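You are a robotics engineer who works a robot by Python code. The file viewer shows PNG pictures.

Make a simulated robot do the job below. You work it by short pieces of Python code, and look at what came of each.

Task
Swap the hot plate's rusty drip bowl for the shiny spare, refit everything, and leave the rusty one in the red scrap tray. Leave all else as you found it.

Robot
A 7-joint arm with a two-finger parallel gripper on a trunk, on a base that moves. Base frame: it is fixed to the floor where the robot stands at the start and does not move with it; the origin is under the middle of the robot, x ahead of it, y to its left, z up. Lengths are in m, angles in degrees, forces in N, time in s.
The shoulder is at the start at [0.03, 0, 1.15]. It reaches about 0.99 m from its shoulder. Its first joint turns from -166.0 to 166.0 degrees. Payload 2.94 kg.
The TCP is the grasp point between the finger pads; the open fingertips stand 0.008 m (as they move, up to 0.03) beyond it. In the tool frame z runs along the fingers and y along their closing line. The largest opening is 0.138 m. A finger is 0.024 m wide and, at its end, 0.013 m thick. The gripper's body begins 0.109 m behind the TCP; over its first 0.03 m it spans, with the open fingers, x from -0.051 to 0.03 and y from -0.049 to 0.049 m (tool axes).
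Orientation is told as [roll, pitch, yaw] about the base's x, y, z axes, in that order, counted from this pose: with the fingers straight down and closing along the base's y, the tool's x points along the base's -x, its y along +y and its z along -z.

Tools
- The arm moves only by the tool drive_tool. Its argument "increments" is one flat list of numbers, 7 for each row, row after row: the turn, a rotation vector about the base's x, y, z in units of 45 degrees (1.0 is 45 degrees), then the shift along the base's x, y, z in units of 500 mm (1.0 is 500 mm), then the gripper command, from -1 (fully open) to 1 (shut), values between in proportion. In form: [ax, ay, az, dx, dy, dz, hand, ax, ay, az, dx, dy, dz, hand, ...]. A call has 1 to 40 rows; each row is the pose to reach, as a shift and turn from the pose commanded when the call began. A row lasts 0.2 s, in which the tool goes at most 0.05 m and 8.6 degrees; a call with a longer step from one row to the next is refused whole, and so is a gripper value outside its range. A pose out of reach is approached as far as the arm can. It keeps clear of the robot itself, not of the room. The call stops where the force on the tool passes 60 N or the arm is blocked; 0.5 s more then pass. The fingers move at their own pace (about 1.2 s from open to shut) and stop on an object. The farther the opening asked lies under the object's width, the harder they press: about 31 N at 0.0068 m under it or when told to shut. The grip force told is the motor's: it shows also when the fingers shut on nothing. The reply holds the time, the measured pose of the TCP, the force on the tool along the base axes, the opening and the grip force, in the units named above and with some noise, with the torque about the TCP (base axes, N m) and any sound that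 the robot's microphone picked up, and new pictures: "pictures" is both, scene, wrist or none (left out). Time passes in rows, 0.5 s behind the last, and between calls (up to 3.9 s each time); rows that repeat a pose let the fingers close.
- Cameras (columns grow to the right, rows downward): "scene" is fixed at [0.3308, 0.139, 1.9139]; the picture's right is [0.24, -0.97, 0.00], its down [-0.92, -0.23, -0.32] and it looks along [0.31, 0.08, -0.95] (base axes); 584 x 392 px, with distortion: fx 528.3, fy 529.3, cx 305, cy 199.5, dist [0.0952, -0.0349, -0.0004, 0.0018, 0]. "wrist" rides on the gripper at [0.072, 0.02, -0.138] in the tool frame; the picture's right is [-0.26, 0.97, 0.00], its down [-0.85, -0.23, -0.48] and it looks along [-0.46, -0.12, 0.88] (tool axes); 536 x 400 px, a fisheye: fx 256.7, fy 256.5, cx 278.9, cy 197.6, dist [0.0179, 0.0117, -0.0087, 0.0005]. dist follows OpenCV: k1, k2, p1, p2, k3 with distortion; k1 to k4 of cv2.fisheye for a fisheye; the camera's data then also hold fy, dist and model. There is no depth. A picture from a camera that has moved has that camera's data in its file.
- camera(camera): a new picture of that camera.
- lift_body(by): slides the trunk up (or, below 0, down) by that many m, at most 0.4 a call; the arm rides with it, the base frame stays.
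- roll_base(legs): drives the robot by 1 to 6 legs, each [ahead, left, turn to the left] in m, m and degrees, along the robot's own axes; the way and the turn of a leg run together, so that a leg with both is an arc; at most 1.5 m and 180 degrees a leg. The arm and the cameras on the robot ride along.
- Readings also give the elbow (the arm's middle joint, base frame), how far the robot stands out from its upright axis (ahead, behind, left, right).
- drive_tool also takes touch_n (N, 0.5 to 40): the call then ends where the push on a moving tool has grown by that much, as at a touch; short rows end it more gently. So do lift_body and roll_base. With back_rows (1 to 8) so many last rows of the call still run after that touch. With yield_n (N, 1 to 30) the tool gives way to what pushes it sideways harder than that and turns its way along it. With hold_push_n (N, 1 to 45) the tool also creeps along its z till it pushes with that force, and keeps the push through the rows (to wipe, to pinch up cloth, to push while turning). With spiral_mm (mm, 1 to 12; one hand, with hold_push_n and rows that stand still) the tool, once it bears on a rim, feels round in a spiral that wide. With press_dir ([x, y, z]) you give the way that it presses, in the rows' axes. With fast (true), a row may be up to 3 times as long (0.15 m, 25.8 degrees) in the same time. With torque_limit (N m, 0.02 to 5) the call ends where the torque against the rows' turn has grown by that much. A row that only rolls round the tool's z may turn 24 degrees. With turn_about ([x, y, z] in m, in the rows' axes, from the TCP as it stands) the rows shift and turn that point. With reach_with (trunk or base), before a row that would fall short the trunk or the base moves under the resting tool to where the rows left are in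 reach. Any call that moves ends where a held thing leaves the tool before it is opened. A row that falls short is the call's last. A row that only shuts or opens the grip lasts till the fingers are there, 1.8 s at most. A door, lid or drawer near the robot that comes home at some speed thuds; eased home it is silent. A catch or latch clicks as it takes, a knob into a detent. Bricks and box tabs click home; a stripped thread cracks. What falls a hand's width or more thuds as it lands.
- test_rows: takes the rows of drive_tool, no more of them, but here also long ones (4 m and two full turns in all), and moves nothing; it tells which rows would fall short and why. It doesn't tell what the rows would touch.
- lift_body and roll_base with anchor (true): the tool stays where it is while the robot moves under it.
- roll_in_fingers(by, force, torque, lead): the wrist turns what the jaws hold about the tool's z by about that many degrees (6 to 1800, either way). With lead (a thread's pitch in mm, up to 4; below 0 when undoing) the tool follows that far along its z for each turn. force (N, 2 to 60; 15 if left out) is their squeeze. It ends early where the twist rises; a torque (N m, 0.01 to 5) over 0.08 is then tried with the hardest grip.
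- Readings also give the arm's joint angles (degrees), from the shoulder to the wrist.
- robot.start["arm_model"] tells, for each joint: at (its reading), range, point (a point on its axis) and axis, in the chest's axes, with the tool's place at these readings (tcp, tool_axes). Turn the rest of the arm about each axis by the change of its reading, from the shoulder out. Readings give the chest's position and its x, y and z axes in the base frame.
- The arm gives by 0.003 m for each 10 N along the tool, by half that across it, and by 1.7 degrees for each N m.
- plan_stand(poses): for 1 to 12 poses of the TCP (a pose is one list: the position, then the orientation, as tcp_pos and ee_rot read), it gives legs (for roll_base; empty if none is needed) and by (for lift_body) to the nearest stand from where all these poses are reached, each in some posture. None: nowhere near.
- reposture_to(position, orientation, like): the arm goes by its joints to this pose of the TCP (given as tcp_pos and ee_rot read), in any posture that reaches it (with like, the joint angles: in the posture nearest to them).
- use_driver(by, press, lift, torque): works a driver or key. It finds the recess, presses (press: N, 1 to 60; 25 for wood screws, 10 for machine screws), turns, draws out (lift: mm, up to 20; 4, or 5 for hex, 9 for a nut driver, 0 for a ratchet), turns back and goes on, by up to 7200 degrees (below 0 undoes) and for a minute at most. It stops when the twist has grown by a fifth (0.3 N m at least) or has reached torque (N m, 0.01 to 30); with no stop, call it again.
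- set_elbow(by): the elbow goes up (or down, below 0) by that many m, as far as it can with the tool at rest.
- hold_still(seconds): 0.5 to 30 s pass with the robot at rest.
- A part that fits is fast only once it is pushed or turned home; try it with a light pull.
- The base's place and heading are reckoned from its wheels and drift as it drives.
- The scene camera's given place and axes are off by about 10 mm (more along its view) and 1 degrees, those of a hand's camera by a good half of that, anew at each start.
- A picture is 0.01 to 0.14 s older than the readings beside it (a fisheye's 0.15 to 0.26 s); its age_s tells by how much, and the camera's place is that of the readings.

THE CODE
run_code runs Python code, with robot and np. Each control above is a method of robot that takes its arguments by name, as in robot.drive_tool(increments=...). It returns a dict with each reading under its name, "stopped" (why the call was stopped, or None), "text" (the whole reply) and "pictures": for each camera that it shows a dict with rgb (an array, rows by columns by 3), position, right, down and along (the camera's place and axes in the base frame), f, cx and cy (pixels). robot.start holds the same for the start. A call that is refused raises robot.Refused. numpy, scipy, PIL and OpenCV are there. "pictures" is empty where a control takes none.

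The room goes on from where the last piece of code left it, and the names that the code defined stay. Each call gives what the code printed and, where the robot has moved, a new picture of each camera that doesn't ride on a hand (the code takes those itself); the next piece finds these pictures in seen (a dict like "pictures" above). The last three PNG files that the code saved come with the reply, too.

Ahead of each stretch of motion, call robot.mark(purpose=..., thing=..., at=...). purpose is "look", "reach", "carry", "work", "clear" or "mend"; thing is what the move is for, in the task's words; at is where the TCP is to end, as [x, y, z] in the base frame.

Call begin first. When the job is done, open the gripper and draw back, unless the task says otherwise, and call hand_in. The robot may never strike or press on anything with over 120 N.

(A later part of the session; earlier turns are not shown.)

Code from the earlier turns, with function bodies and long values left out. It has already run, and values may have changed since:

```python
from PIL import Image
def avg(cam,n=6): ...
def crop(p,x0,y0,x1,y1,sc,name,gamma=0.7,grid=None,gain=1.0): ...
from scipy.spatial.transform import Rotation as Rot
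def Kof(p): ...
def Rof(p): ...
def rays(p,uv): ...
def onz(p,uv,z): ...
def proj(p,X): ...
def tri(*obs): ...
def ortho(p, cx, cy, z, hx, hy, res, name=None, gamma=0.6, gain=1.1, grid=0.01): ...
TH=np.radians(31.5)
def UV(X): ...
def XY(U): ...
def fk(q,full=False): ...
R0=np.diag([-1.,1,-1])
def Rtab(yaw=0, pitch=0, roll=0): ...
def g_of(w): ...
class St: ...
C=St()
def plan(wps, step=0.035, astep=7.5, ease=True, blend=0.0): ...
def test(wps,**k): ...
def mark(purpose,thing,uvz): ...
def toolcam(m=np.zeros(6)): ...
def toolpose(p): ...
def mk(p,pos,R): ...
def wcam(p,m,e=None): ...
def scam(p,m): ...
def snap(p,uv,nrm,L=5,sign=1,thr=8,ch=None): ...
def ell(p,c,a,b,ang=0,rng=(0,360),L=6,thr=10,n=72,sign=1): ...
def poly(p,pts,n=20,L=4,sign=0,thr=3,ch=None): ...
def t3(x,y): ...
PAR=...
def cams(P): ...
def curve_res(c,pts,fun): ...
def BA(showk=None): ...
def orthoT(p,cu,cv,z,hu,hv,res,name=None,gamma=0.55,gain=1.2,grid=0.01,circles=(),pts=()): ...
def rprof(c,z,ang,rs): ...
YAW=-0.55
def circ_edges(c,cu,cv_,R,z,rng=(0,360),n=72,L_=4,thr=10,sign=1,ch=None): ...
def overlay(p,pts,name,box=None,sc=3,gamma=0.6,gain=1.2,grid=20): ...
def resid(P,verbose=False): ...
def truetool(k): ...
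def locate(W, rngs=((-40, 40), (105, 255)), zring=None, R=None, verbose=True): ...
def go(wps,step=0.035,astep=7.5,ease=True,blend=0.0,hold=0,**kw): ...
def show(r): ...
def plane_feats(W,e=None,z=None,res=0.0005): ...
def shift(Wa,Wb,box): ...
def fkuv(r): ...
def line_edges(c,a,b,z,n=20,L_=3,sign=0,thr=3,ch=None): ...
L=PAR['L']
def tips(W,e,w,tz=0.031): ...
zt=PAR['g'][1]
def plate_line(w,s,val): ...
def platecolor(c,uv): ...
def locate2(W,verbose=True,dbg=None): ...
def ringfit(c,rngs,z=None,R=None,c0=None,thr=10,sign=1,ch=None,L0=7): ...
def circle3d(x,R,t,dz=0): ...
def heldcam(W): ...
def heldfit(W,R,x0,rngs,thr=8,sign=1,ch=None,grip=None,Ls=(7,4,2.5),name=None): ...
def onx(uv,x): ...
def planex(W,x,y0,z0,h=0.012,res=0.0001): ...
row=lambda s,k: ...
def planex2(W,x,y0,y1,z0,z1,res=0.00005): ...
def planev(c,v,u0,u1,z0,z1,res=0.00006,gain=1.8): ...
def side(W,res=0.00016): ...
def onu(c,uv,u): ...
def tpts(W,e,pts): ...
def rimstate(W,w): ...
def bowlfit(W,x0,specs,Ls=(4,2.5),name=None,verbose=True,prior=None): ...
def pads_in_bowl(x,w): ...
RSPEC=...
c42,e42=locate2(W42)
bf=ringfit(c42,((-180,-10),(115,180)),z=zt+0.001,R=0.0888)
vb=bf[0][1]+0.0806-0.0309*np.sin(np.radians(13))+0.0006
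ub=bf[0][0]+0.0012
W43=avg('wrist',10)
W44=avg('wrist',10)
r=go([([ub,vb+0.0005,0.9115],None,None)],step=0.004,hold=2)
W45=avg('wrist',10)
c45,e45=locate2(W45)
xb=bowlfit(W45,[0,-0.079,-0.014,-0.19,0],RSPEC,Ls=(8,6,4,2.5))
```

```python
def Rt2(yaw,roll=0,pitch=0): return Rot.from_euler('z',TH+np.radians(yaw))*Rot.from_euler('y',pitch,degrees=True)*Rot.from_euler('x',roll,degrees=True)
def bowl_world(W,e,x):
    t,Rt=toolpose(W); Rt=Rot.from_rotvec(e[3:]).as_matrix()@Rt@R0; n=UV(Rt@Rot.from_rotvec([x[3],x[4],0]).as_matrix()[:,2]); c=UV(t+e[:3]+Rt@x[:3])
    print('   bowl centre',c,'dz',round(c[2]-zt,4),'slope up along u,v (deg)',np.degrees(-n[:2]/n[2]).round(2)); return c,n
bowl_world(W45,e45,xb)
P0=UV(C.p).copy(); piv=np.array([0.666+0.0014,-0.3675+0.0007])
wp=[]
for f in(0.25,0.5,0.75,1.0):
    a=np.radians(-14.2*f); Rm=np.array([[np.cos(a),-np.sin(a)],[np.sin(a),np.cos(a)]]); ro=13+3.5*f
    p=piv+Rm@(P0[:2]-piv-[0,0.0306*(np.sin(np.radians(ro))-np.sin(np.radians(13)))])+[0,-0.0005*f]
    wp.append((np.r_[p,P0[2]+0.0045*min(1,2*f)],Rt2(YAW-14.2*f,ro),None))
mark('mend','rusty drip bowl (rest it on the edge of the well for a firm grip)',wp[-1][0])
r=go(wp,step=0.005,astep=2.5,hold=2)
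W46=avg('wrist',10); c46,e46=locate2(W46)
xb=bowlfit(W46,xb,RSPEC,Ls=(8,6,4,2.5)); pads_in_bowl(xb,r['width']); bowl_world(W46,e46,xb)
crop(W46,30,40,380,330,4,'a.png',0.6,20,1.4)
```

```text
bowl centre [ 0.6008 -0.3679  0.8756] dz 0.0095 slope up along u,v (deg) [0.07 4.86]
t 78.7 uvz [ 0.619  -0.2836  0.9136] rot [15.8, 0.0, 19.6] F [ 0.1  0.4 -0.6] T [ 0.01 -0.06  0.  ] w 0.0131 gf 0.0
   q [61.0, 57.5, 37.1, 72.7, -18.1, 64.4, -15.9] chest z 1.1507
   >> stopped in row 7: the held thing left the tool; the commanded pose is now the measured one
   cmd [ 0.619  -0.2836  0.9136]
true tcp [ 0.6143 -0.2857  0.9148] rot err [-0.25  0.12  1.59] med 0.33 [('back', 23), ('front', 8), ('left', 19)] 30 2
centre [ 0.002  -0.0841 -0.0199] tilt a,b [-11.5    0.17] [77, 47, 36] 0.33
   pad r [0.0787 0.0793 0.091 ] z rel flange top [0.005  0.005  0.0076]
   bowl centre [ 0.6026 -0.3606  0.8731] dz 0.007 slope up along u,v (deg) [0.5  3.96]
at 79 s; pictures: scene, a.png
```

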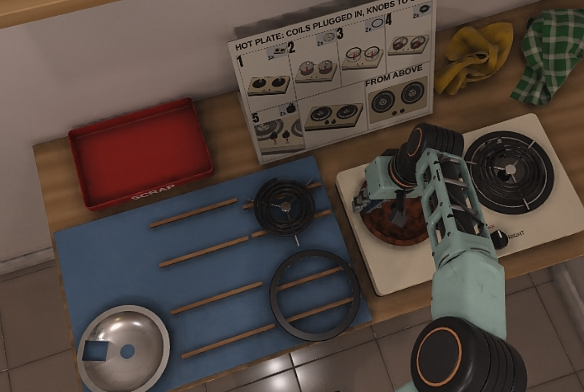

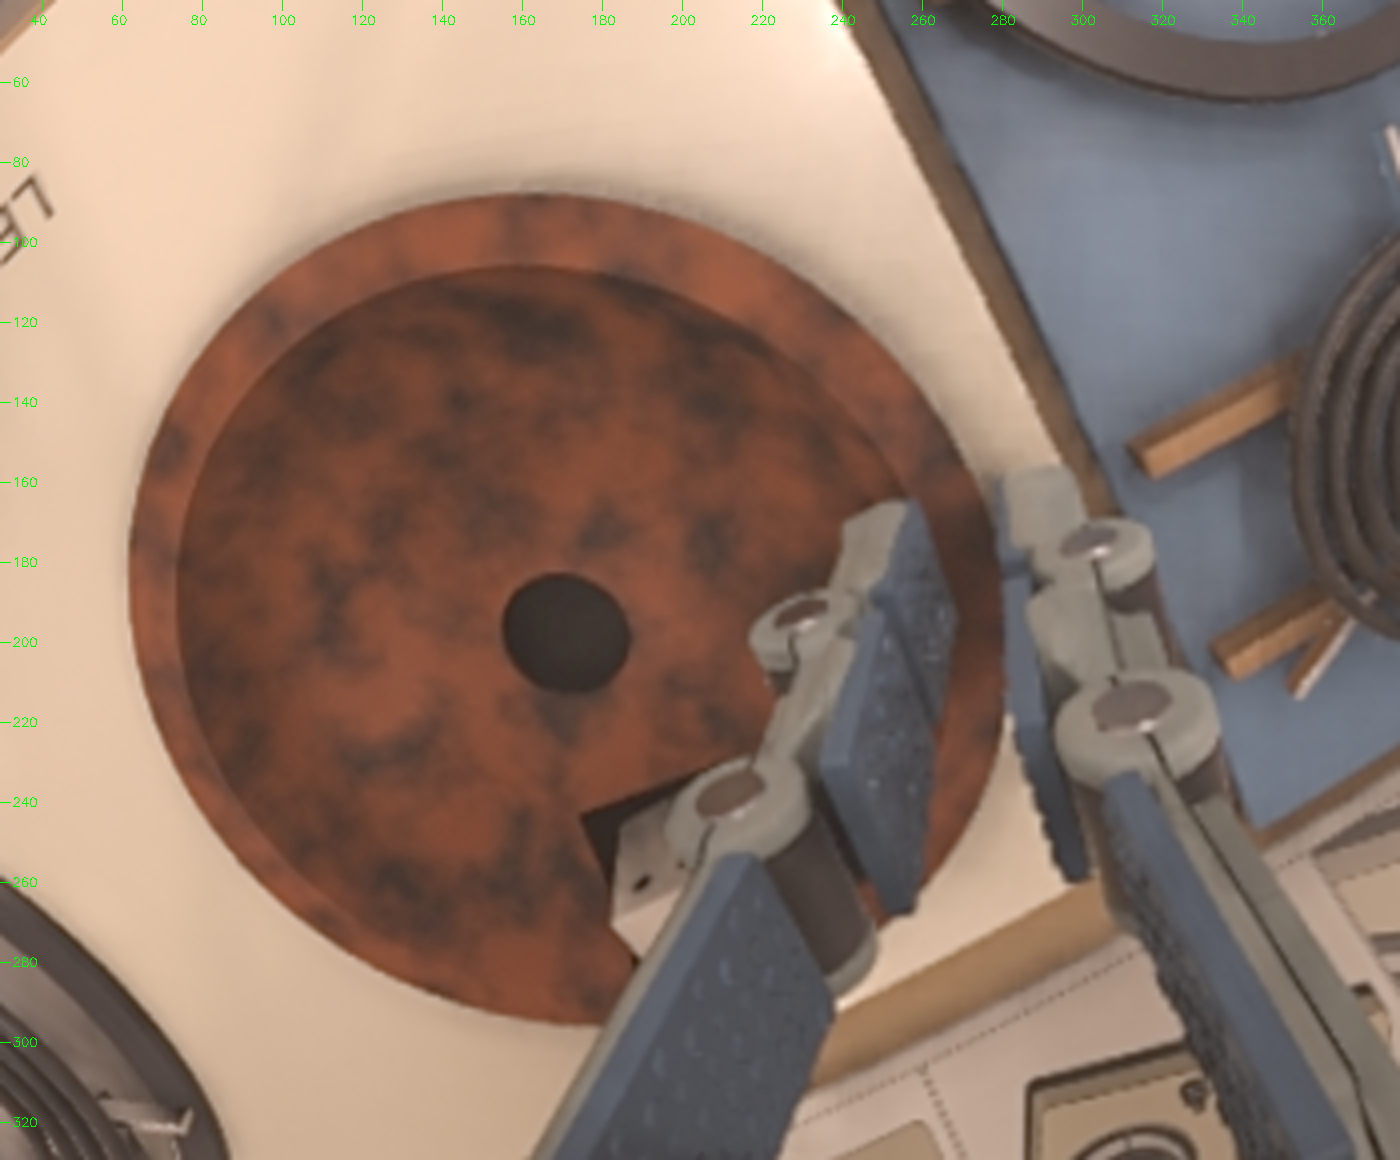

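```python
r=robot.hold_still(seconds=0.5); show(r); print(fkuv(r))
P,R_=fk(r['joint angles']); C.p=XY(fkuv(r)+[-0.001,0,0.0006]); C.R=Rot.from_euler('xyz',r['ee_rot'],degrees=True); C.last=r
W47=avg('wrist',12); c47,e47=locate2(W47); S47=avg('scene',4)
xb=bowlfit(W47,xb,RSPEC,Ls=(8,6,4,2.5)); pads_in_bowl(xb,r['width']); bowl_world(W47,e47,xb)
orthoT(c47,L[0],L[1],zt+0.005,0.12,0.13,0.00022,'a.png',circles=[(L[0],L[1],0.0893)],grid=0.02)
```

```text
t 79.2 uvz [ 0.6189 -0.2836  0.9136] rot [15.8, 0.0, 19.6] F [ 0.4 -0.3 -0.7] T [ 0.    0.02 -0.04] w 0.0131 gf 0.0
   q [61.0, 57.5, 37.2, 72.8, -18.1, 64.4, -16.0] chest z 1.1507
   >> mean force: [0.35, -0.15, 0.07]
[ 0.6185 -0.2822  0.9142]
true tcp [ 0.6164 -0.2837  0.915 ] rot err [-0.01  0.07 -0.09] med 0.41 [('back', 20), ('front', 8), ('left', 19)] 27 2
centre [ 0.0024 -0.0865 -0.0187] tilt a,b [-11.87   0.4 ] [78, 47, 36] 0.33
   pad r [0.0812 0.0819 0.0935] z rel flange top [0.0048 0.0047 0.0074]
   bowl centre [ 0.6026 -0.3605  0.8734] dz 0.0072 slope up along u,v (deg) [0.5  4.07]
at 79 s; pictures: scene, a.png
```

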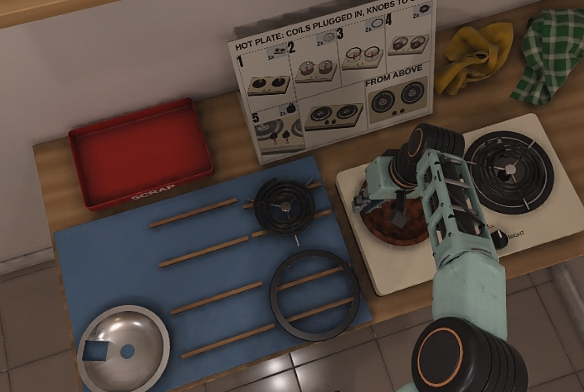

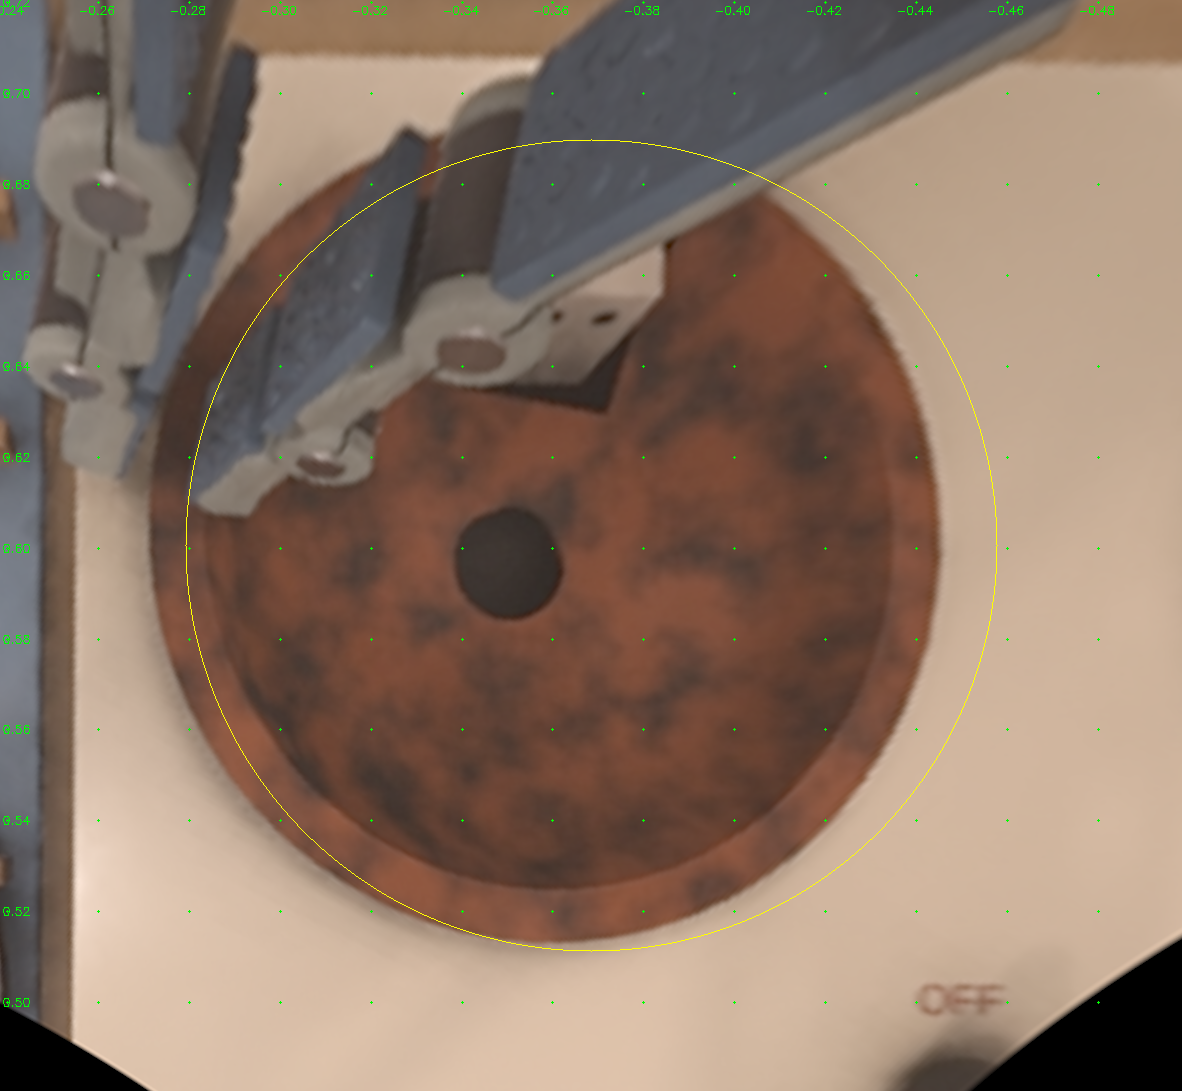

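```python
bc,bn=bowl_world(W47,e47,xb)
def rimpose(bc,bn,yaw,lean,ins,half=0.0064,ze=0.0306):
    e=np.array([-np.sin(np.radians(yaw)),np.cos(np.radians(yaw)),0]); er=e-bn*(e@bn); er/=np.linalg.norm(er)
    E=bc+0.0893*er-0.0011*bn; R=Rt2(yaw,-lean); M=UV((R.as_matrix()@R0).T).T
    return E-half*M[:,1]-(ze-ins)*M[:,2],R,M
tcp,Rg,M=rimpose(bc,bn,-7,24,0.0080); tcp=tcp+np.array([0.0013,0.0008,0.001]); print(tcp)
mark('mend','rusty drip bowl (deep grip on its raised rim)',tcp)
wp=[((UV(C.p)+tcp-0.015*M[:,2])/2+[0,0,0.005],Rt2(-9,-4),g_of(0.0185)),(tcp-0.015*M[:,2],Rg,None)]
test(wp,astep=6)
r=go(wp,astep=6,hold=2); print(fkuv(r))
W48=avg('wrist',10); c48,e48=locate2(W48)
def guess(W,e,bc,bn):
    t,Rt=toolpose(W); Rt=Rot.from_rotvec(e[3:]).as_matrix()@Rt@R0; c=Rt.T@(XY(bc)-t-e[:3]); n=Rt.T@XY(bn); ax=np.cross([0,0,1],n); return np.r_[c,(ax/np.linalg.norm(ax)*np.arccos(n[2]))[:2]]
xb=bowlfit(W48,guess(W48,e48,bc,bn),RSPEC,Ls=(6,4,2.5),name='a.png'); pads_in_bowl(xb,r['width']); bowl_world(W48,e48,xb)
def rim_in_tool(x):
    Rm=Rot.from_rotvec([x[3],x[4],0]).as_matrix(); P=x[:3]+np.array([[0,0.0893,-0.0011],[0,0.0754,0.0008]])@Rm.T; print('   E',P[0],'lip',P[1]); return P
rim_in_tool(xb)
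```

```text
bowl centre [ 0.6026 -0.3605  0.8734] dz 0.0072 slope up along u,v (deg) [0.5  4.07]
[ 0.6152 -0.2679  0.9029]
8 every row is in reach
t 81.9 uvz [ 0.6155 -0.263   0.9163] rot [-23.8, -0.2, 24.6] F [-0.1 -0.7 -0.2] T [ 0.    0.02 -0.04] w 0.0189 gf 0.0
   q [32.2, 42.6, 14.7, 95.2, -47.6, 47.3, 19.7] chest z 1.1507
   >> mean force: [-0.05, 0.01, -0.02]
   cmd [ 0.6159 -0.2619  0.9166]
[ 0.6158 -0.2635  0.9153]
true tcp [ 0.6156 -0.2617  0.9167] rot err [ 0.03 -0.06  0.04] med 0.25 [('back', 27), ('front', 21)] 50 2
centre [-0.0011 -0.0738 -0.0798] tilt a,b [28.03  0.24] [65, 47, 36] 0.39
   pad r [0.0809 0.0806 0.0966] z rel flange top [0.0133 0.0132 0.0043]
   bowl centre [ 0.6026 -0.3606  0.8735] dz 0.0073 slope up along u,v (deg) [0.49 4.18]
   E [-0.001   0.0055 -0.0388] lip [-0.0011 -0.0076 -0.0437]
at 82 s; pictures: scene, a.png
```

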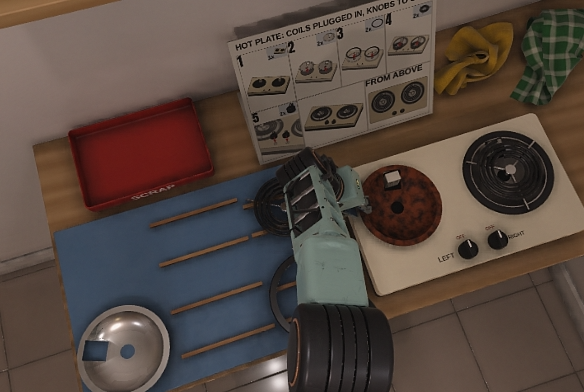

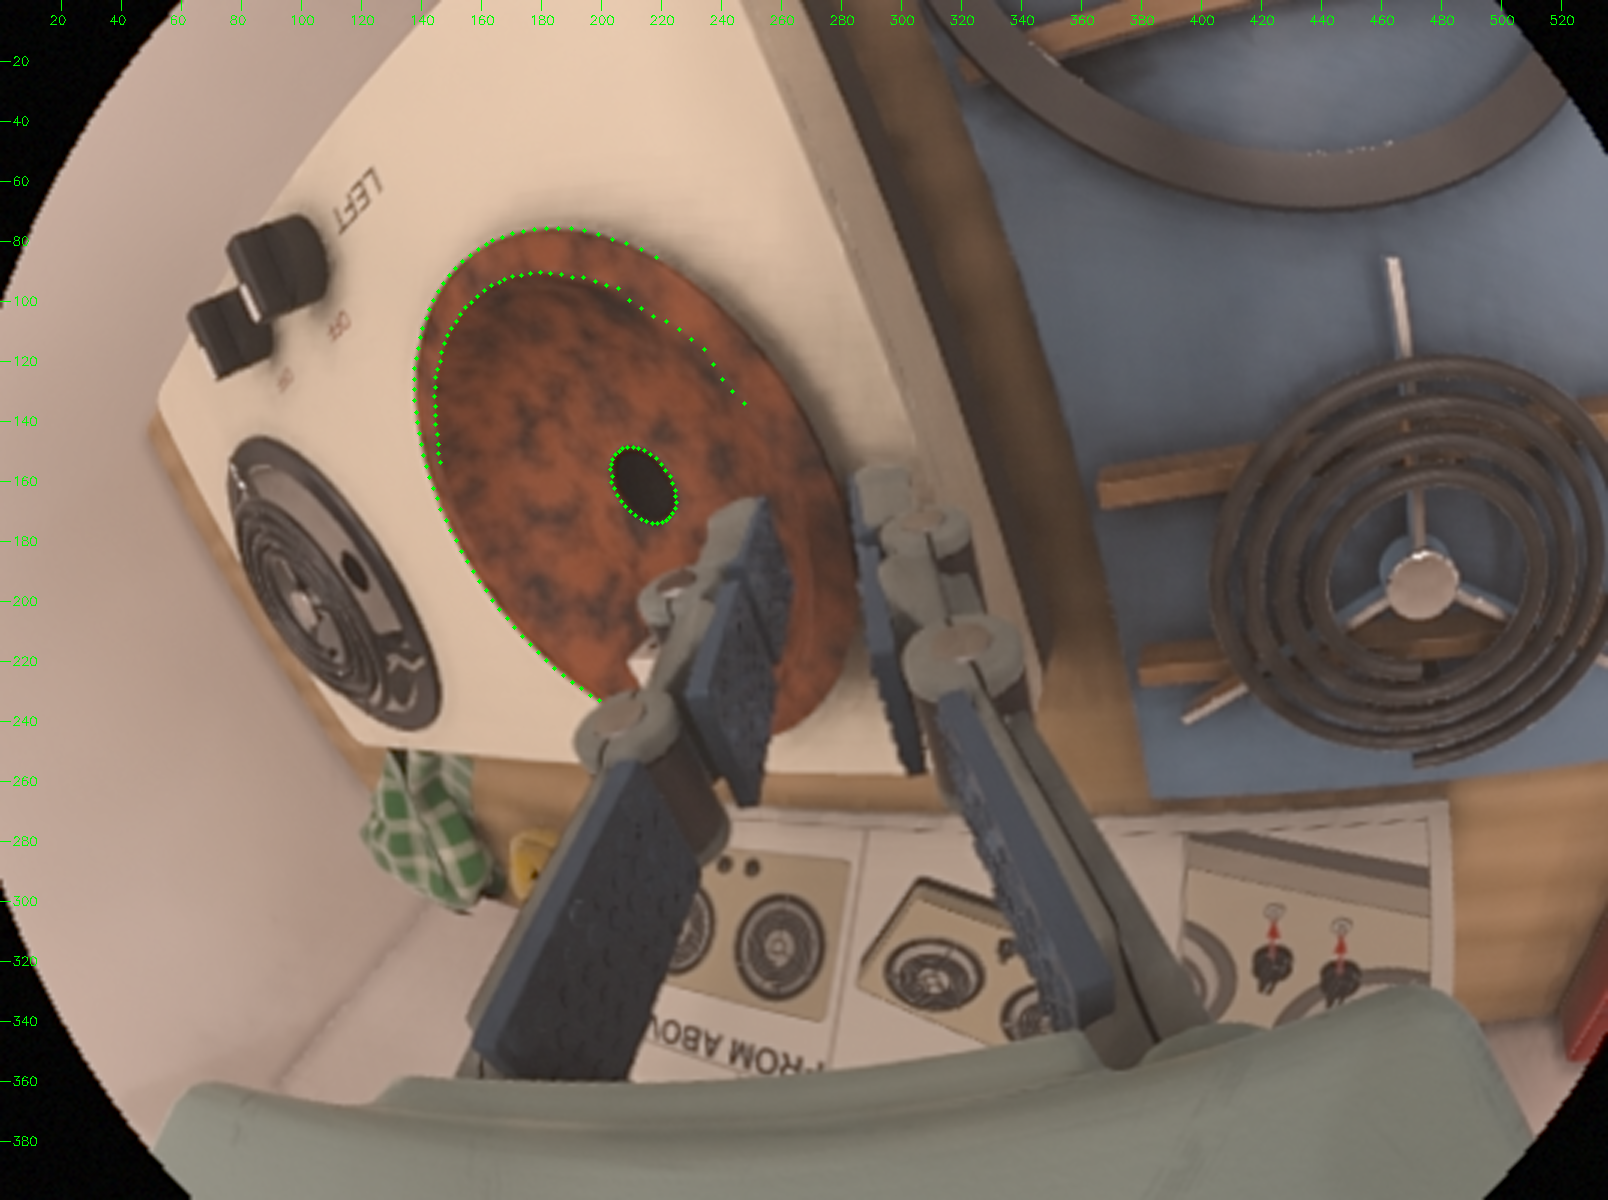

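```python
P0=UV(C.p)-0.0010*M[:,1]+0.0008*M[:,0]
mark('reach','rusty drip bowl',P0+0.017*M[:,2])
r=go([(P0+0.005*M[:,2],None,None),(P0+0.021*M[:,2],None,None)],step=0.004,touch_n=3.5)
print(fkuv(r)); W49=avg('wrist',8); c49,e49=locate2(W49)
xb=bowlfit(W49,guess(W49,e49,bc,bn),RSPEC,Ls=(6,4,2.5),name='a.png'); pads_in_bowl(xb,r['width']); bowl_world(W49,e49,xb); rim_in_tool(xb)
```

```text
t 83.7 uvz [ 0.6132 -0.2684  0.9044] rot [-23.8, -0.2, 24.6] F [ 0.7 -0.4  1.1] T [0.01 0.   0.  ] w 0.0189 gf 0.0
   q [32.3, 43.9, 13.8, 95.0, -48.2, 45.9, 19.9] chest z 1.1507
   >> stopped in row 6: the force on the tool changed by as much as was asked; the commanded pose now lies on the row's line, as far along as the tool got
   cmd [ 0.6143 -0.2683  0.9043]
[ 0.6141 -0.2704  0.9033]
true tcp [ 0.613  -0.2685  0.903 ] rot err [-0.02 -0.03 -0.04] med 0.23 [('back', 32), ('front', 20)] 48 2
centre [ 0.0007 -0.0728 -0.0644] tilt a,b [28.    0.22] [63, 46, 36] 0.34
   pad r [0.0726 0.0728 0.0885] z rel flange top [ 0.0002  0.0001 -0.0087]
   bowl centre [ 0.6026 -0.3605  0.8735] dz 0.0073 slope up along u,v (deg) [0.5  4.13]
   E [ 0.0008  0.0066 -0.0235] lip [ 0.0008 -0.0066 -0.0283]
at 84 s; pictures: scene, a.png
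```

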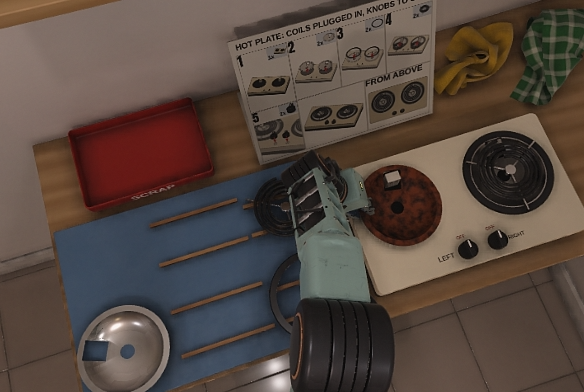

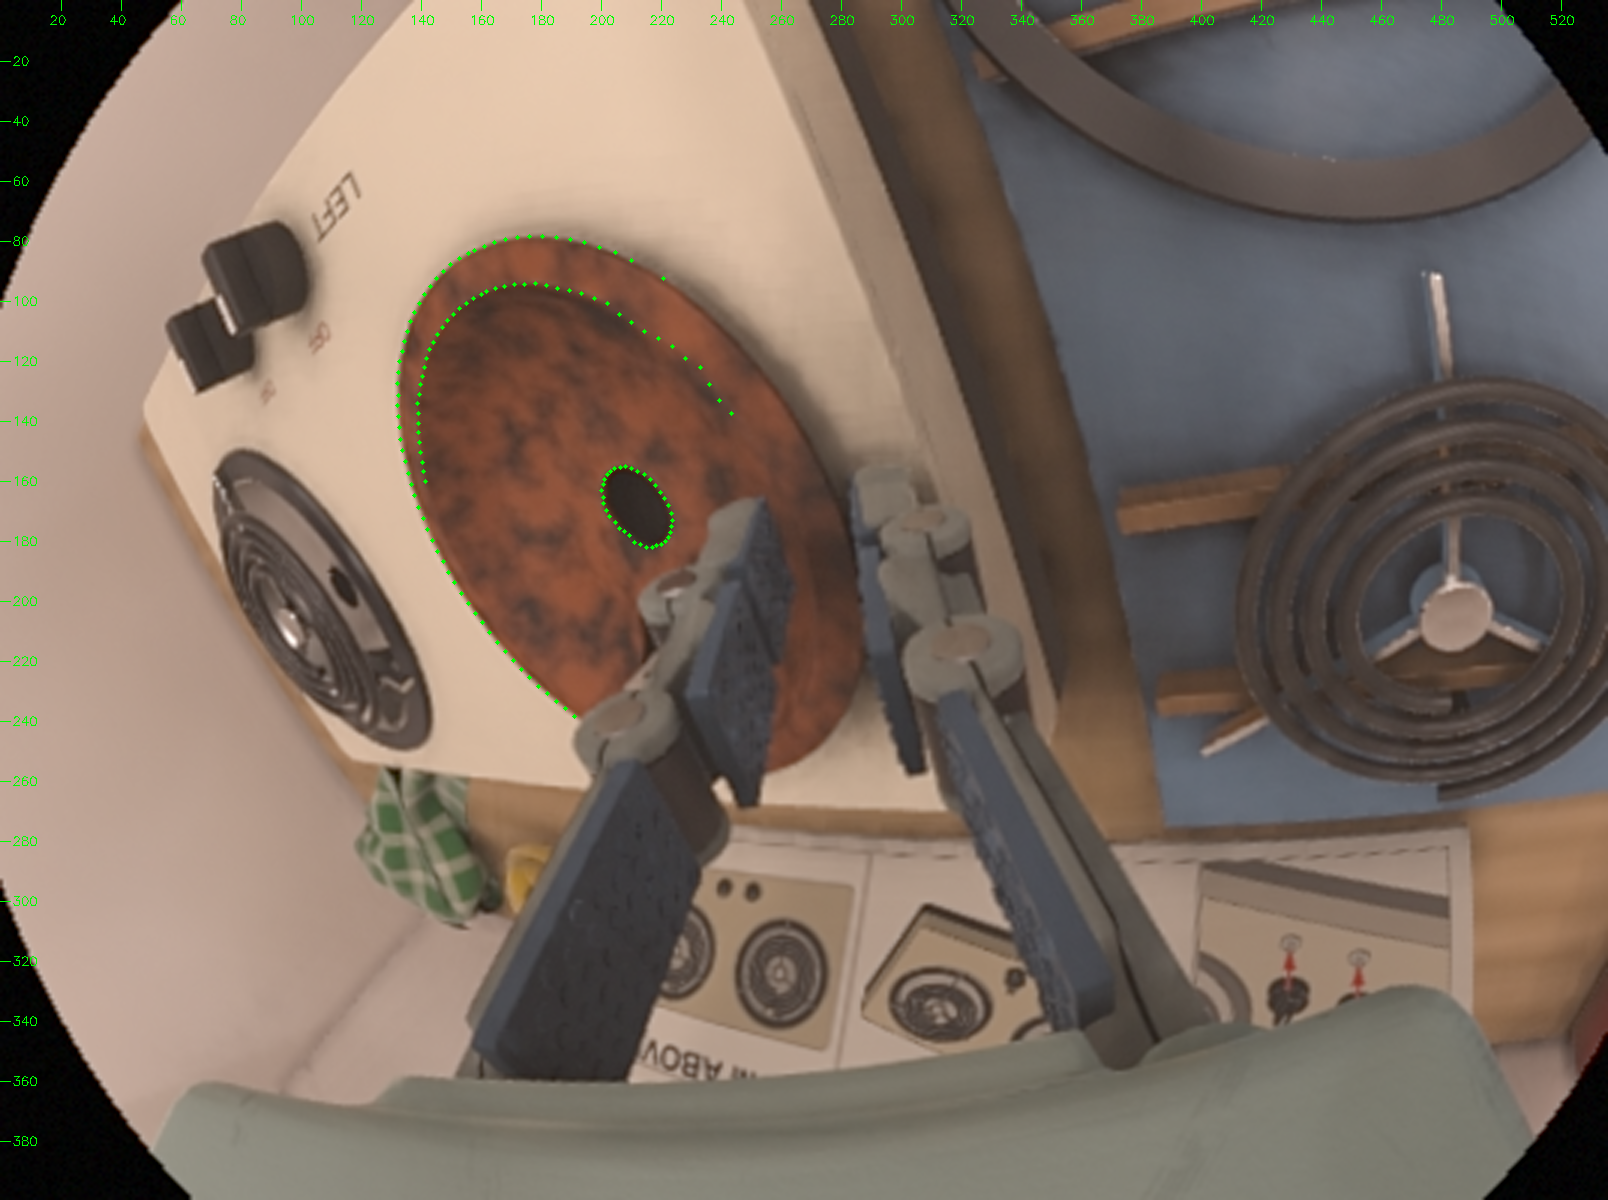

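```python
P1=UV(C.p)+0.002*M[:,2]
r=go([(P1,None,g_of(0.0150))])
r=go([(None,None,g_of(0.0068))],hold=2)
W50=avg('wrist',8); c50,e50=locate2(W50)
xb=bowlfit(W50,xb,RSPEC,Ls=(6,4,2.5)); bowl_world(W50,e50,xb); rim_in_tool(xb)
if r['grasp_force']>10 and not r['stopped']:
    mark('carry','rusty drip bowl to the scrap tray',[0.81,0.13,0.86])
    r=go([(P1+[0,0,0.011],None,None)],step=0.004,hold=2)
    W51=avg('wrist',8); c51,e51=locate2(W51)
    xb=bowlfit(W51,xb,RSPEC,Ls=(6,4,2.5),name='a.png'); bowl_world(W51,e51,xb); rim_in_tool(xb)
```

```text
t 84.2 uvz [ 0.614  -0.268   0.9014] rot [-23.8, -0.2, 24.6] F [-0.3  0.8  1.5] T [0.02 0.03 0.01] w 0.0146 gf 0.0
   q [32.2, 44.1, 13.7, 95.0, -48.3, 45.8, 20.0] chest z 1.1507
   cmd [ 0.6142 -0.2691  0.9025]
t 85.5 uvz [ 0.614  -0.2683  0.901 ] rot [-24.6, 0.0, 24.5] F [ 0.3 -0.2  2.1] T [-0.22  0.11 -0.04] w 0.0128 gf 18.5
   q [31.6, 44.2, 13.3, 95.0, -48.8, 46.0, 20.6] chest z 1.1507
   >> mean force: [0.23, -0.16, 2.42]
   cmd [ 0.6142 -0.2691  0.9025]
true tcp [ 0.6127 -0.2684  0.9014] rot err [-0.12 -0.06 -0.08] med 0.26 [('back', 31), ('front', 20)] 48 2
centre [ 0.0012 -0.0726 -0.064 ] tilt a,b [28.65  0.14] [65, 46, 36] 0.36
   bowl centre [ 0.6027 -0.3605  0.8734] dz 0.0073 slope up along u,v (deg) [0.46 4.08]
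   E [ 0.0012  0.0063 -0.0221] lip [ 0.0012 -0.0068 -0.0271]
t 86.8 uvz [ 0.6154 -0.269   0.9133] rot [-24.1, -0.1, 24.7] F [1.1 0.6 0. ] T [-0.06  0.05  0.03] w 0.0122 gf 16.5
   q [32.2, 43.1, 13.9, 94.8, -47.7, 46.8, 19.1] chest z 1.1507
   >> mean force: [0.25, 0.33, 0.17]
   cmd [ 0.6142 -0.2691  0.9135]
true tcp [ 0.6135 -0.2679  0.9114] rot err [ 0.04 -0.07 -0.03] med 0.21 [('back', 27), ('front', 20)] 48 2
centre [-0.0002 -0.0703 -0.0687] tilt a,b [31.79  0.57] [65, 47, 36] 0.72
   bowl centre [ 0.6023 -0.3594  0.8774] dz 0.0113 slope up along u,v (deg) [0.48 7.69]
   E [ 0.      0.0062 -0.0226] lip [-0.     -0.0066 -0.0283]
at 87 s; pictures: scene, a.png
```

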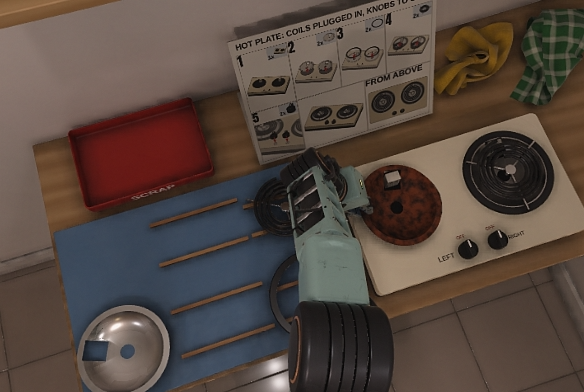

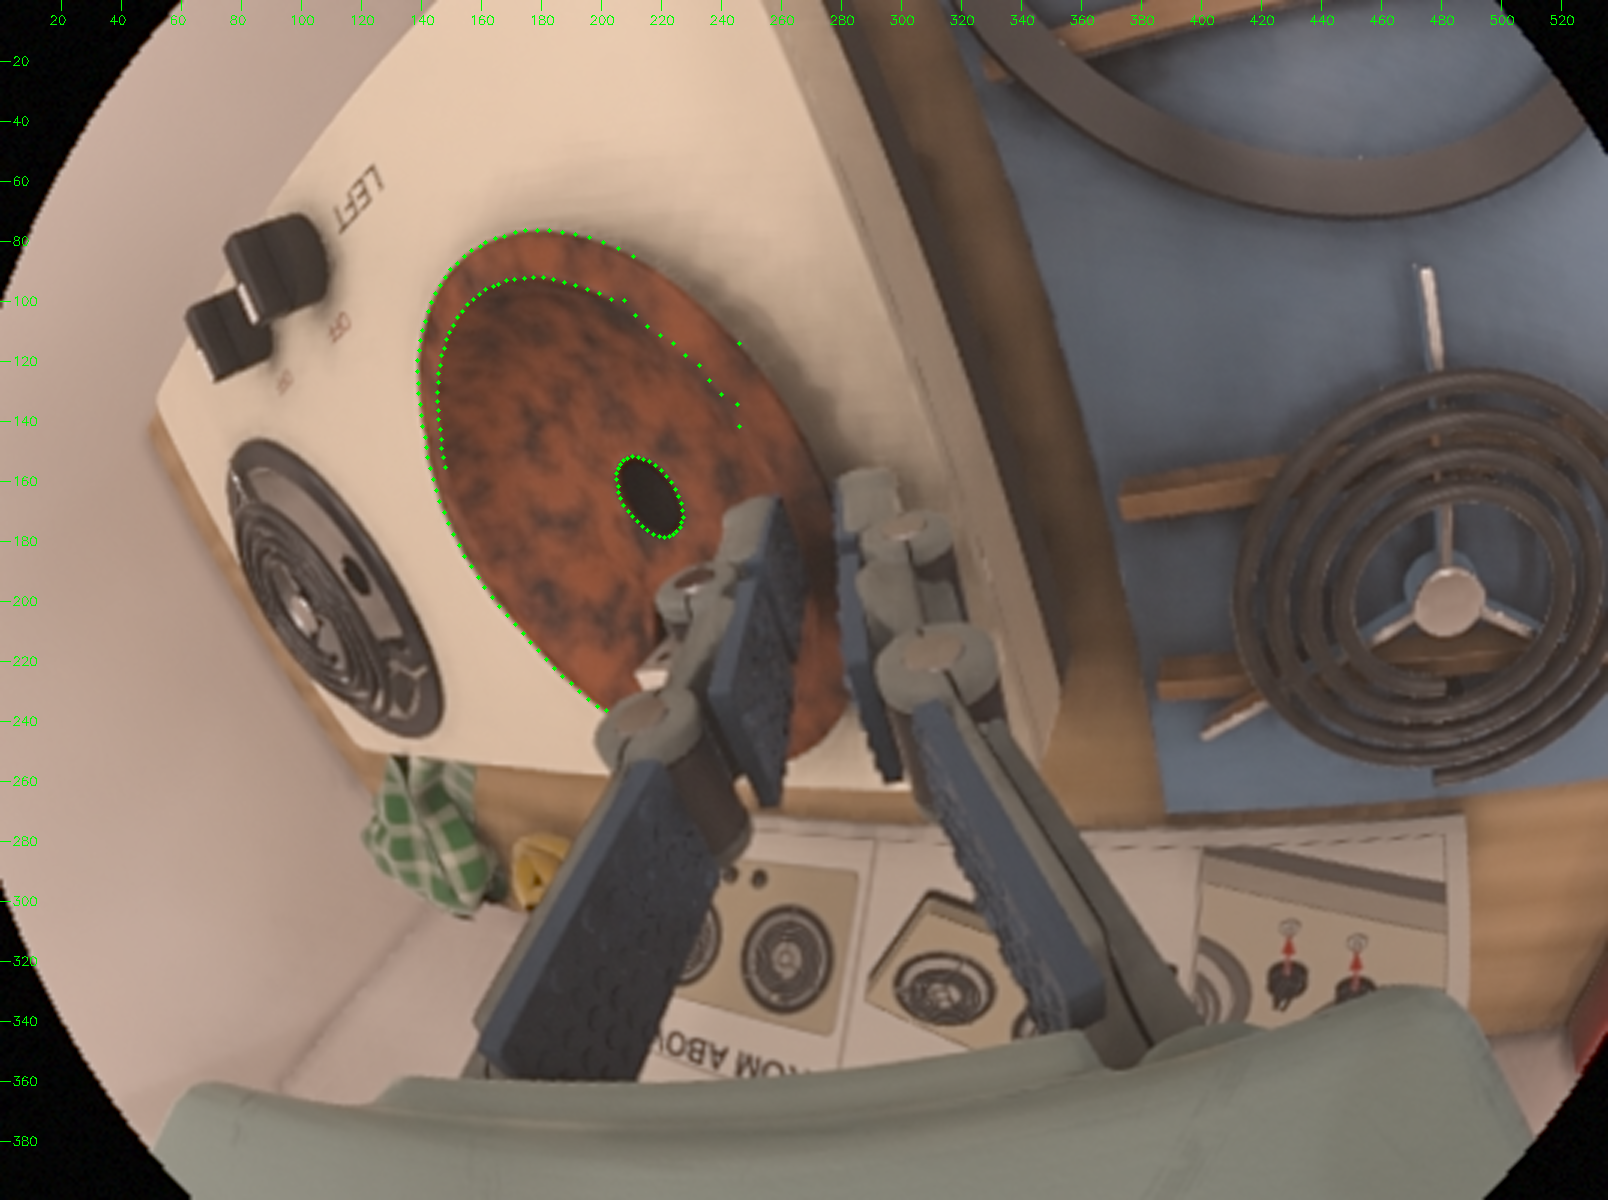

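```python
P0=UV(C.p).copy(); piv=np.array([0.667,-0.369]); wp=[]
for f in(0.5,1.0):
    a=np.radians(-7.0*f); Rm=np.array([[np.cos(a),-np.sin(a)],[np.sin(a),np.cos(a)]])
    p=piv+Rm@(P0[:2]-piv)+np.array([-0.002,0.0018])*f
    wp.append((np.r_[p,P0[2]-0.0015*f],Rt2(-7-7.0*f,-24),None))
mark('mend','rusty drip bowl (rest it further out on the edge of the well)',wp[-1][0])
r=go(wp,step=0.004,astep=2,hold=2)
W52=avg('wrist',8); c52,e52=locate2(W52)
xb=bowlfit(W52,xb,RSPEC,Ls=(6,4,2.5)); bc,bn=bowl_world(W52,e52,xb); rim_in_tool(xb)
S52=avg('scene',8); orthoT(scam(S52,PAR['s']),L[0],L[1],zt+0.005,0.11,0.12,0.00022,'a.png',circles=[(L[0],L[1],0.0893)],grid=0.02)
```

```text
t 88.3 uvz [ 0.6253 -0.264   0.9107] rot [-24.7, 0.3, 17.8] F [-0.5 -3.   2.3] T [-0.23  0.12  0.09] w 0.0122 gf 16.7
   q [29.6, 45.9, 13.1, 89.6, -44.9, 52.0, 23.7] chest z 1.1507
   >> mean force: [1.76, -1.68, 2.14]
   cmd [ 0.6248 -0.2616  0.912 ]
true tcp [ 0.6238 -0.2621  0.9108] rot err [-0.06 -0.04  0.  ] med 0.27 [('back', 25), ('front', 23)] 49 2
centre [-0.0003 -0.0697 -0.0696] tilt a,b [31.69  0.4 ] [60, 47, 36] 1.27
   bowl centre [ 0.6014 -0.3517  0.8766] dz 0.0104 slope up along u,v (deg) [1.25 7.02]
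   E [-0.0002  0.0069 -0.0236] lip [-0.0002 -0.006  -0.0293]
at 88 s; pictures: scene, a.png
```

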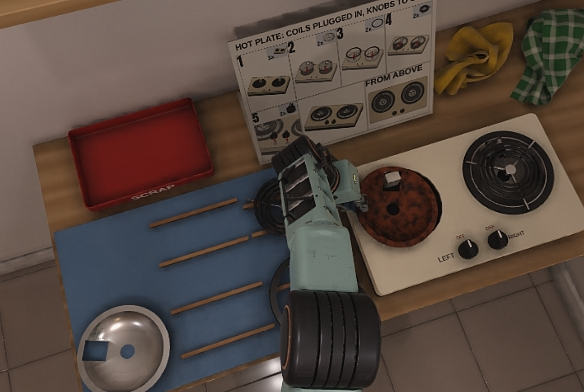

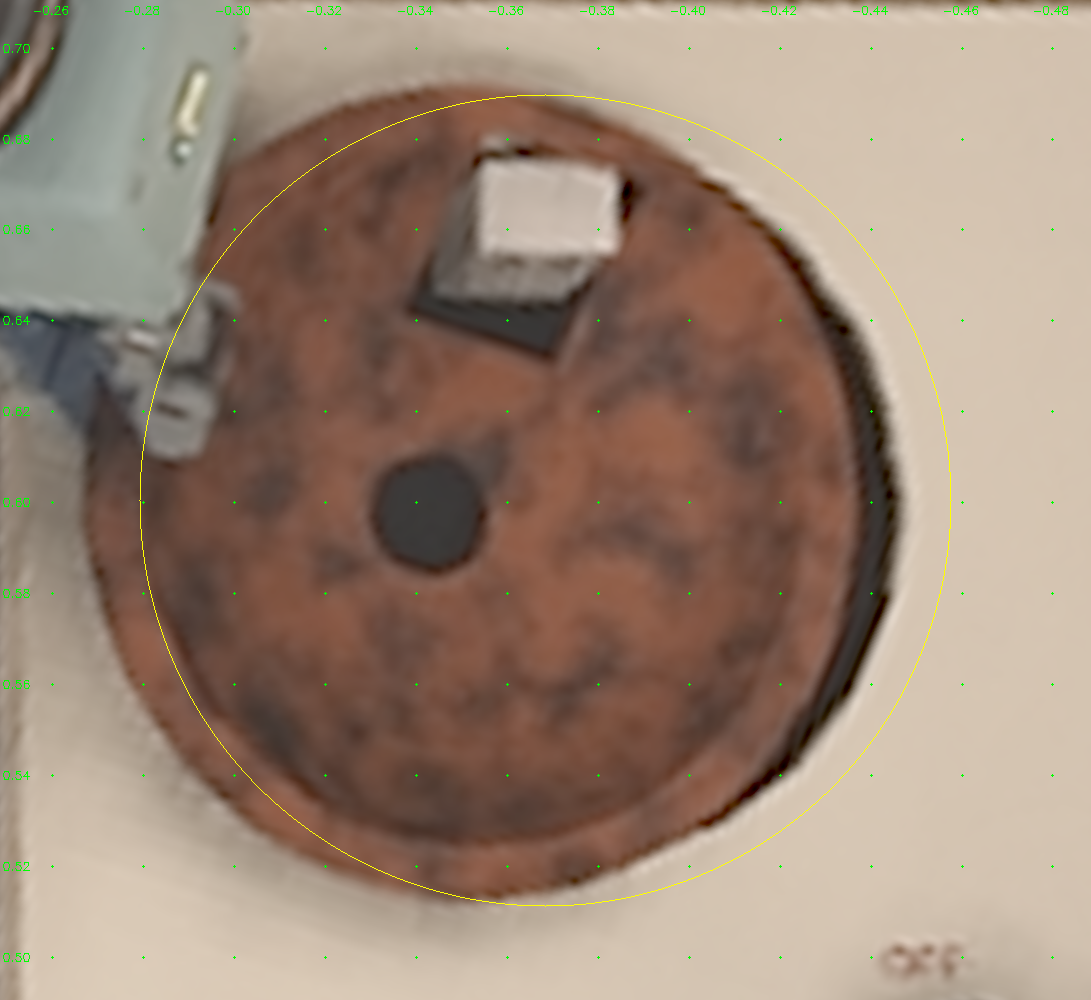

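```python
RSPEC2=[(0.0893,-0.0005,((-180,-150),(112,180)),1,6,None),(0.0776,0,((-180,-100),(125,180)),1,1.0,None),(0.014,-0.0245,((0,360),),1,3,None)]
r=go([(UV(C.p)+[0,-0.0007,0],None,g_of(0.0185))],hold=1)
W53=avg('wrist',10); c53,e53=locate2(W53)
xb=bowlfit(W53,xb,RSPEC2,Ls=(6,4,2.5),name='a.png'); bc,bn=bowl_world(W53,e53,xb); rim_in_tool(xb)
```

```text
t 89.1 uvz [ 0.6247 -0.2619  0.9095] rot [-24.1, 0.2, 17.7] F [ 0.6 -0.4  0. ] T [0.01 0.02 0.03] w 0.0186 gf 0.0
   q [30.0, 45.9, 13.3, 89.6, -44.6, 51.8, 23.3] chest z 1.1507
   cmd [ 0.6248 -0.2623  0.912 ]
true tcp [ 0.6239 -0.2616  0.9093] rot err [-0.09 -0.03  0.07] med 0.24 [('back', 26), ('front', 24)] 49 2
centre [ 0.0029 -0.0722 -0.071 ] tilt a,b [31.5   0.27] [28, 46, 36] 0.71
   bowl centre [ 0.604  -0.3544  0.8742] dz 0.008 slope up along u,v (deg) [1.41 7.24]
   E [ 0.003   0.0045 -0.0252] lip [ 0.003  -0.0083 -0.0309]
at 89 s; pictures: scene, a.png
```

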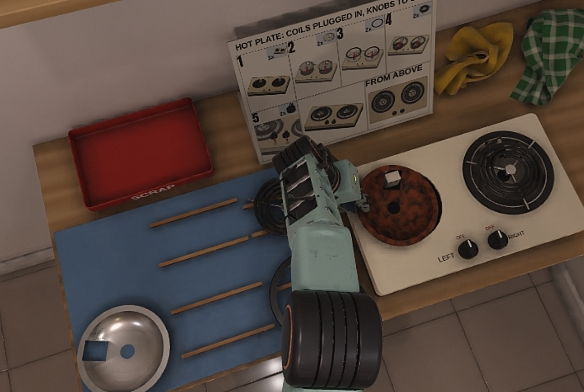

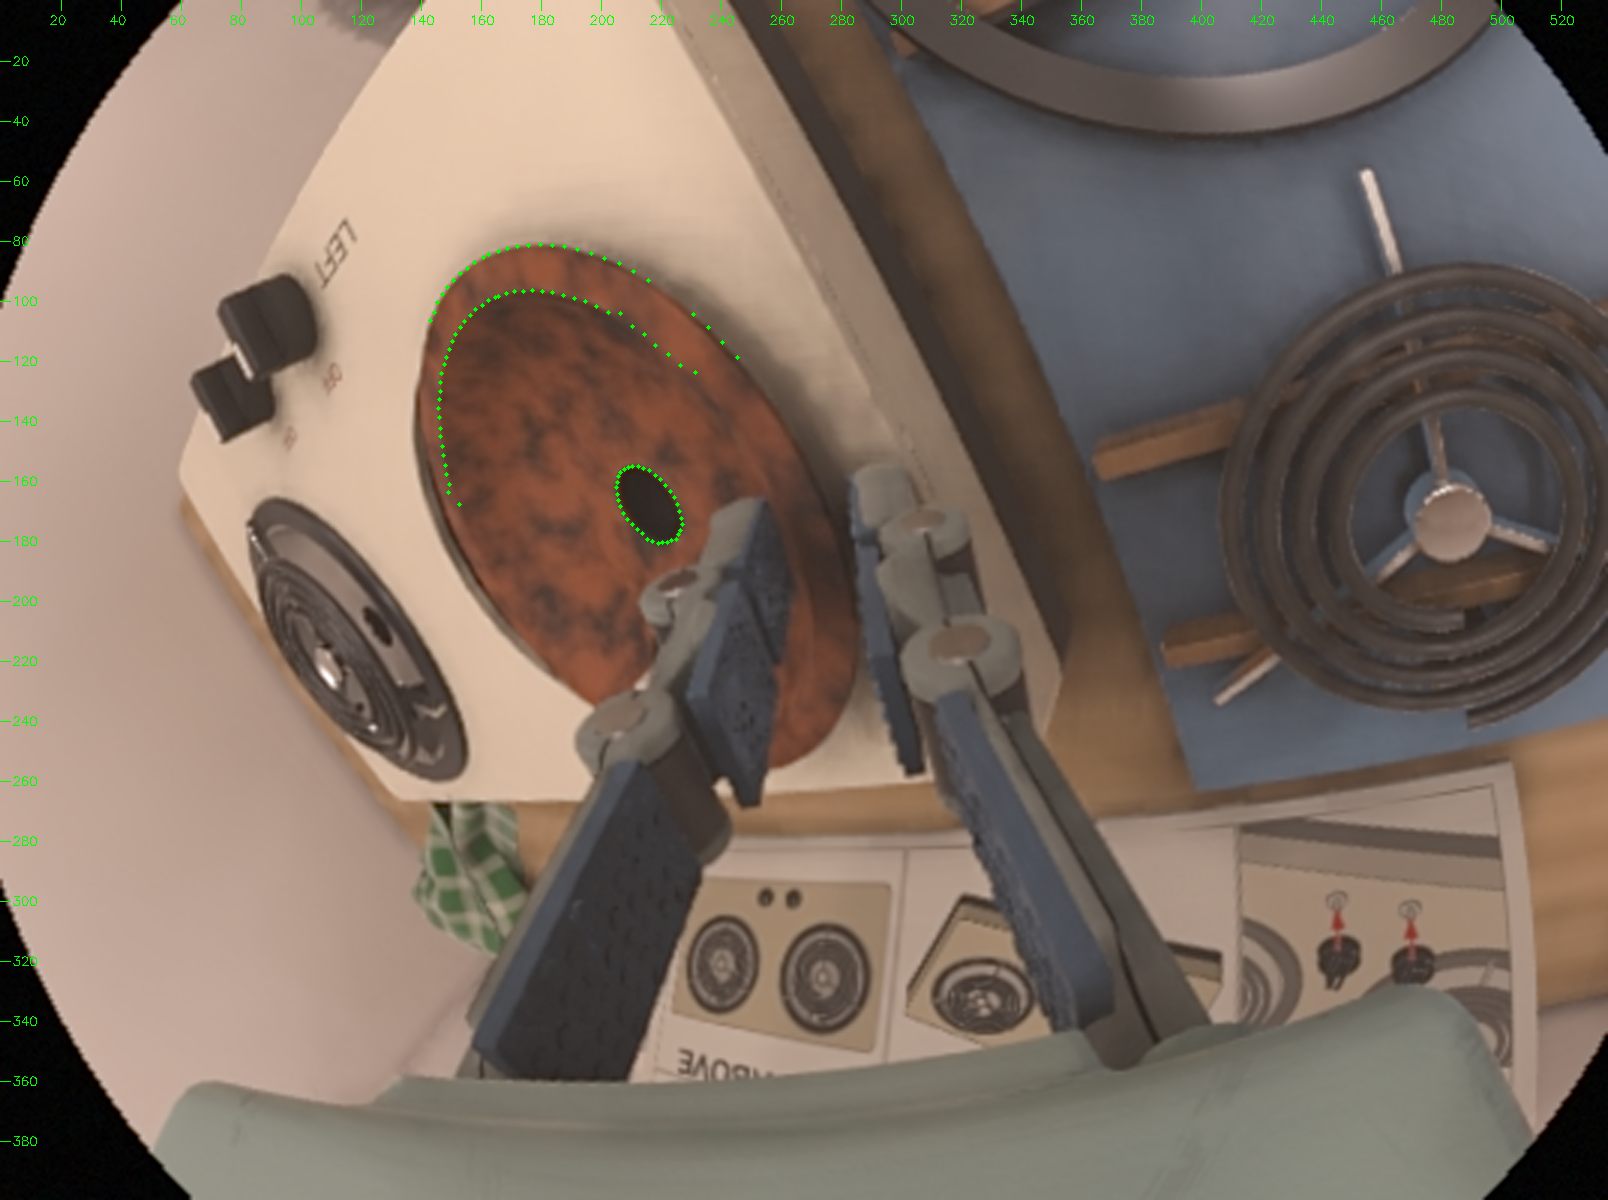

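```python
OFF=np.array([0.0010,-0.0003,0.0015]); YG=-9
wp=[]
for lam,ins in((38,0.005),(52,0.005),(66,0.005)):
    t_,R_,M=rimpose(bc,bn,-14+(YG+14)*(lam-24)/42,lam,ins,half=0.0058); wp.append((t_+OFF,R_,None))
print([w[0] for w in wp]); test(wp,astep=6)
mark('mend','rusty drip bowl (clamp its raised flange)',wp[-1][0]+0.009*M[:,2])
r=go(wp,astep=5.5,hold=2); print(fkuv(r),UV(r['elbow']))
W54=avg('wrist',10); crop(W54,0,0,536,400,3,'a.png',0.6,20,1.2)
c54,e54=locate2(W54)
xb=bowlfit(W54,guess(W54,e54,bc,bn),RSPEC2[:2],Ls=(4,2.5),name='a.png'); bowl_world(W54,e54,xb); rim_in_tool(xb); rim_in_tool(guess(W54,e54,bc,bn))
```

```text
[array([ 0.6263, -0.2571,  0.9097]), array([ 0.6244, -0.2512,  0.9063]), array([ 0.6221, -0.2463,  0.9017])]
9 every row is in reach
t 91.4 uvz [ 0.6221 -0.2475  0.9018] rot [-65.9, -0.1, 22.7] F [ 0.2 -0.  -0.1] T [ 0.01 -0.01 -0.02] w 0.0186 gf 0.2
   q [0.6, 59.9, -5.5, 91.5, -70.5, 67.6, 58.5] chest z 1.1502
   >> mean force: [-0.18, -0.02, 0.14]
   cmd [ 0.6221 -0.2463  0.9017]
[ 0.6229 -0.2476  0.9004] [0.4647 0.0331 1.2995]
true tcp [ 0.6254 -0.2475  0.8972] rot err [ 0.2   0.21 -0.28] med 0.71 [('back', 6), ('front', 10)] 23 1
centre [-0.0003 -0.0182 -0.1055] tilt a,b [70.95  4.92] [19, 31] 0.88
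   bowl centre [ 0.6086 -0.3498  0.8704] dz 0.0043 slope up along u,v (deg) [-2.96  5.88]
   E [ 0.0038  0.0121 -0.0216] lip [ 0.0033  0.0057 -0.0341]
   E [-0.0045  0.0033 -0.0237] lip [-0.0045 -0.0026 -0.0364]
at 91 s; pictures: scene, a.png
```

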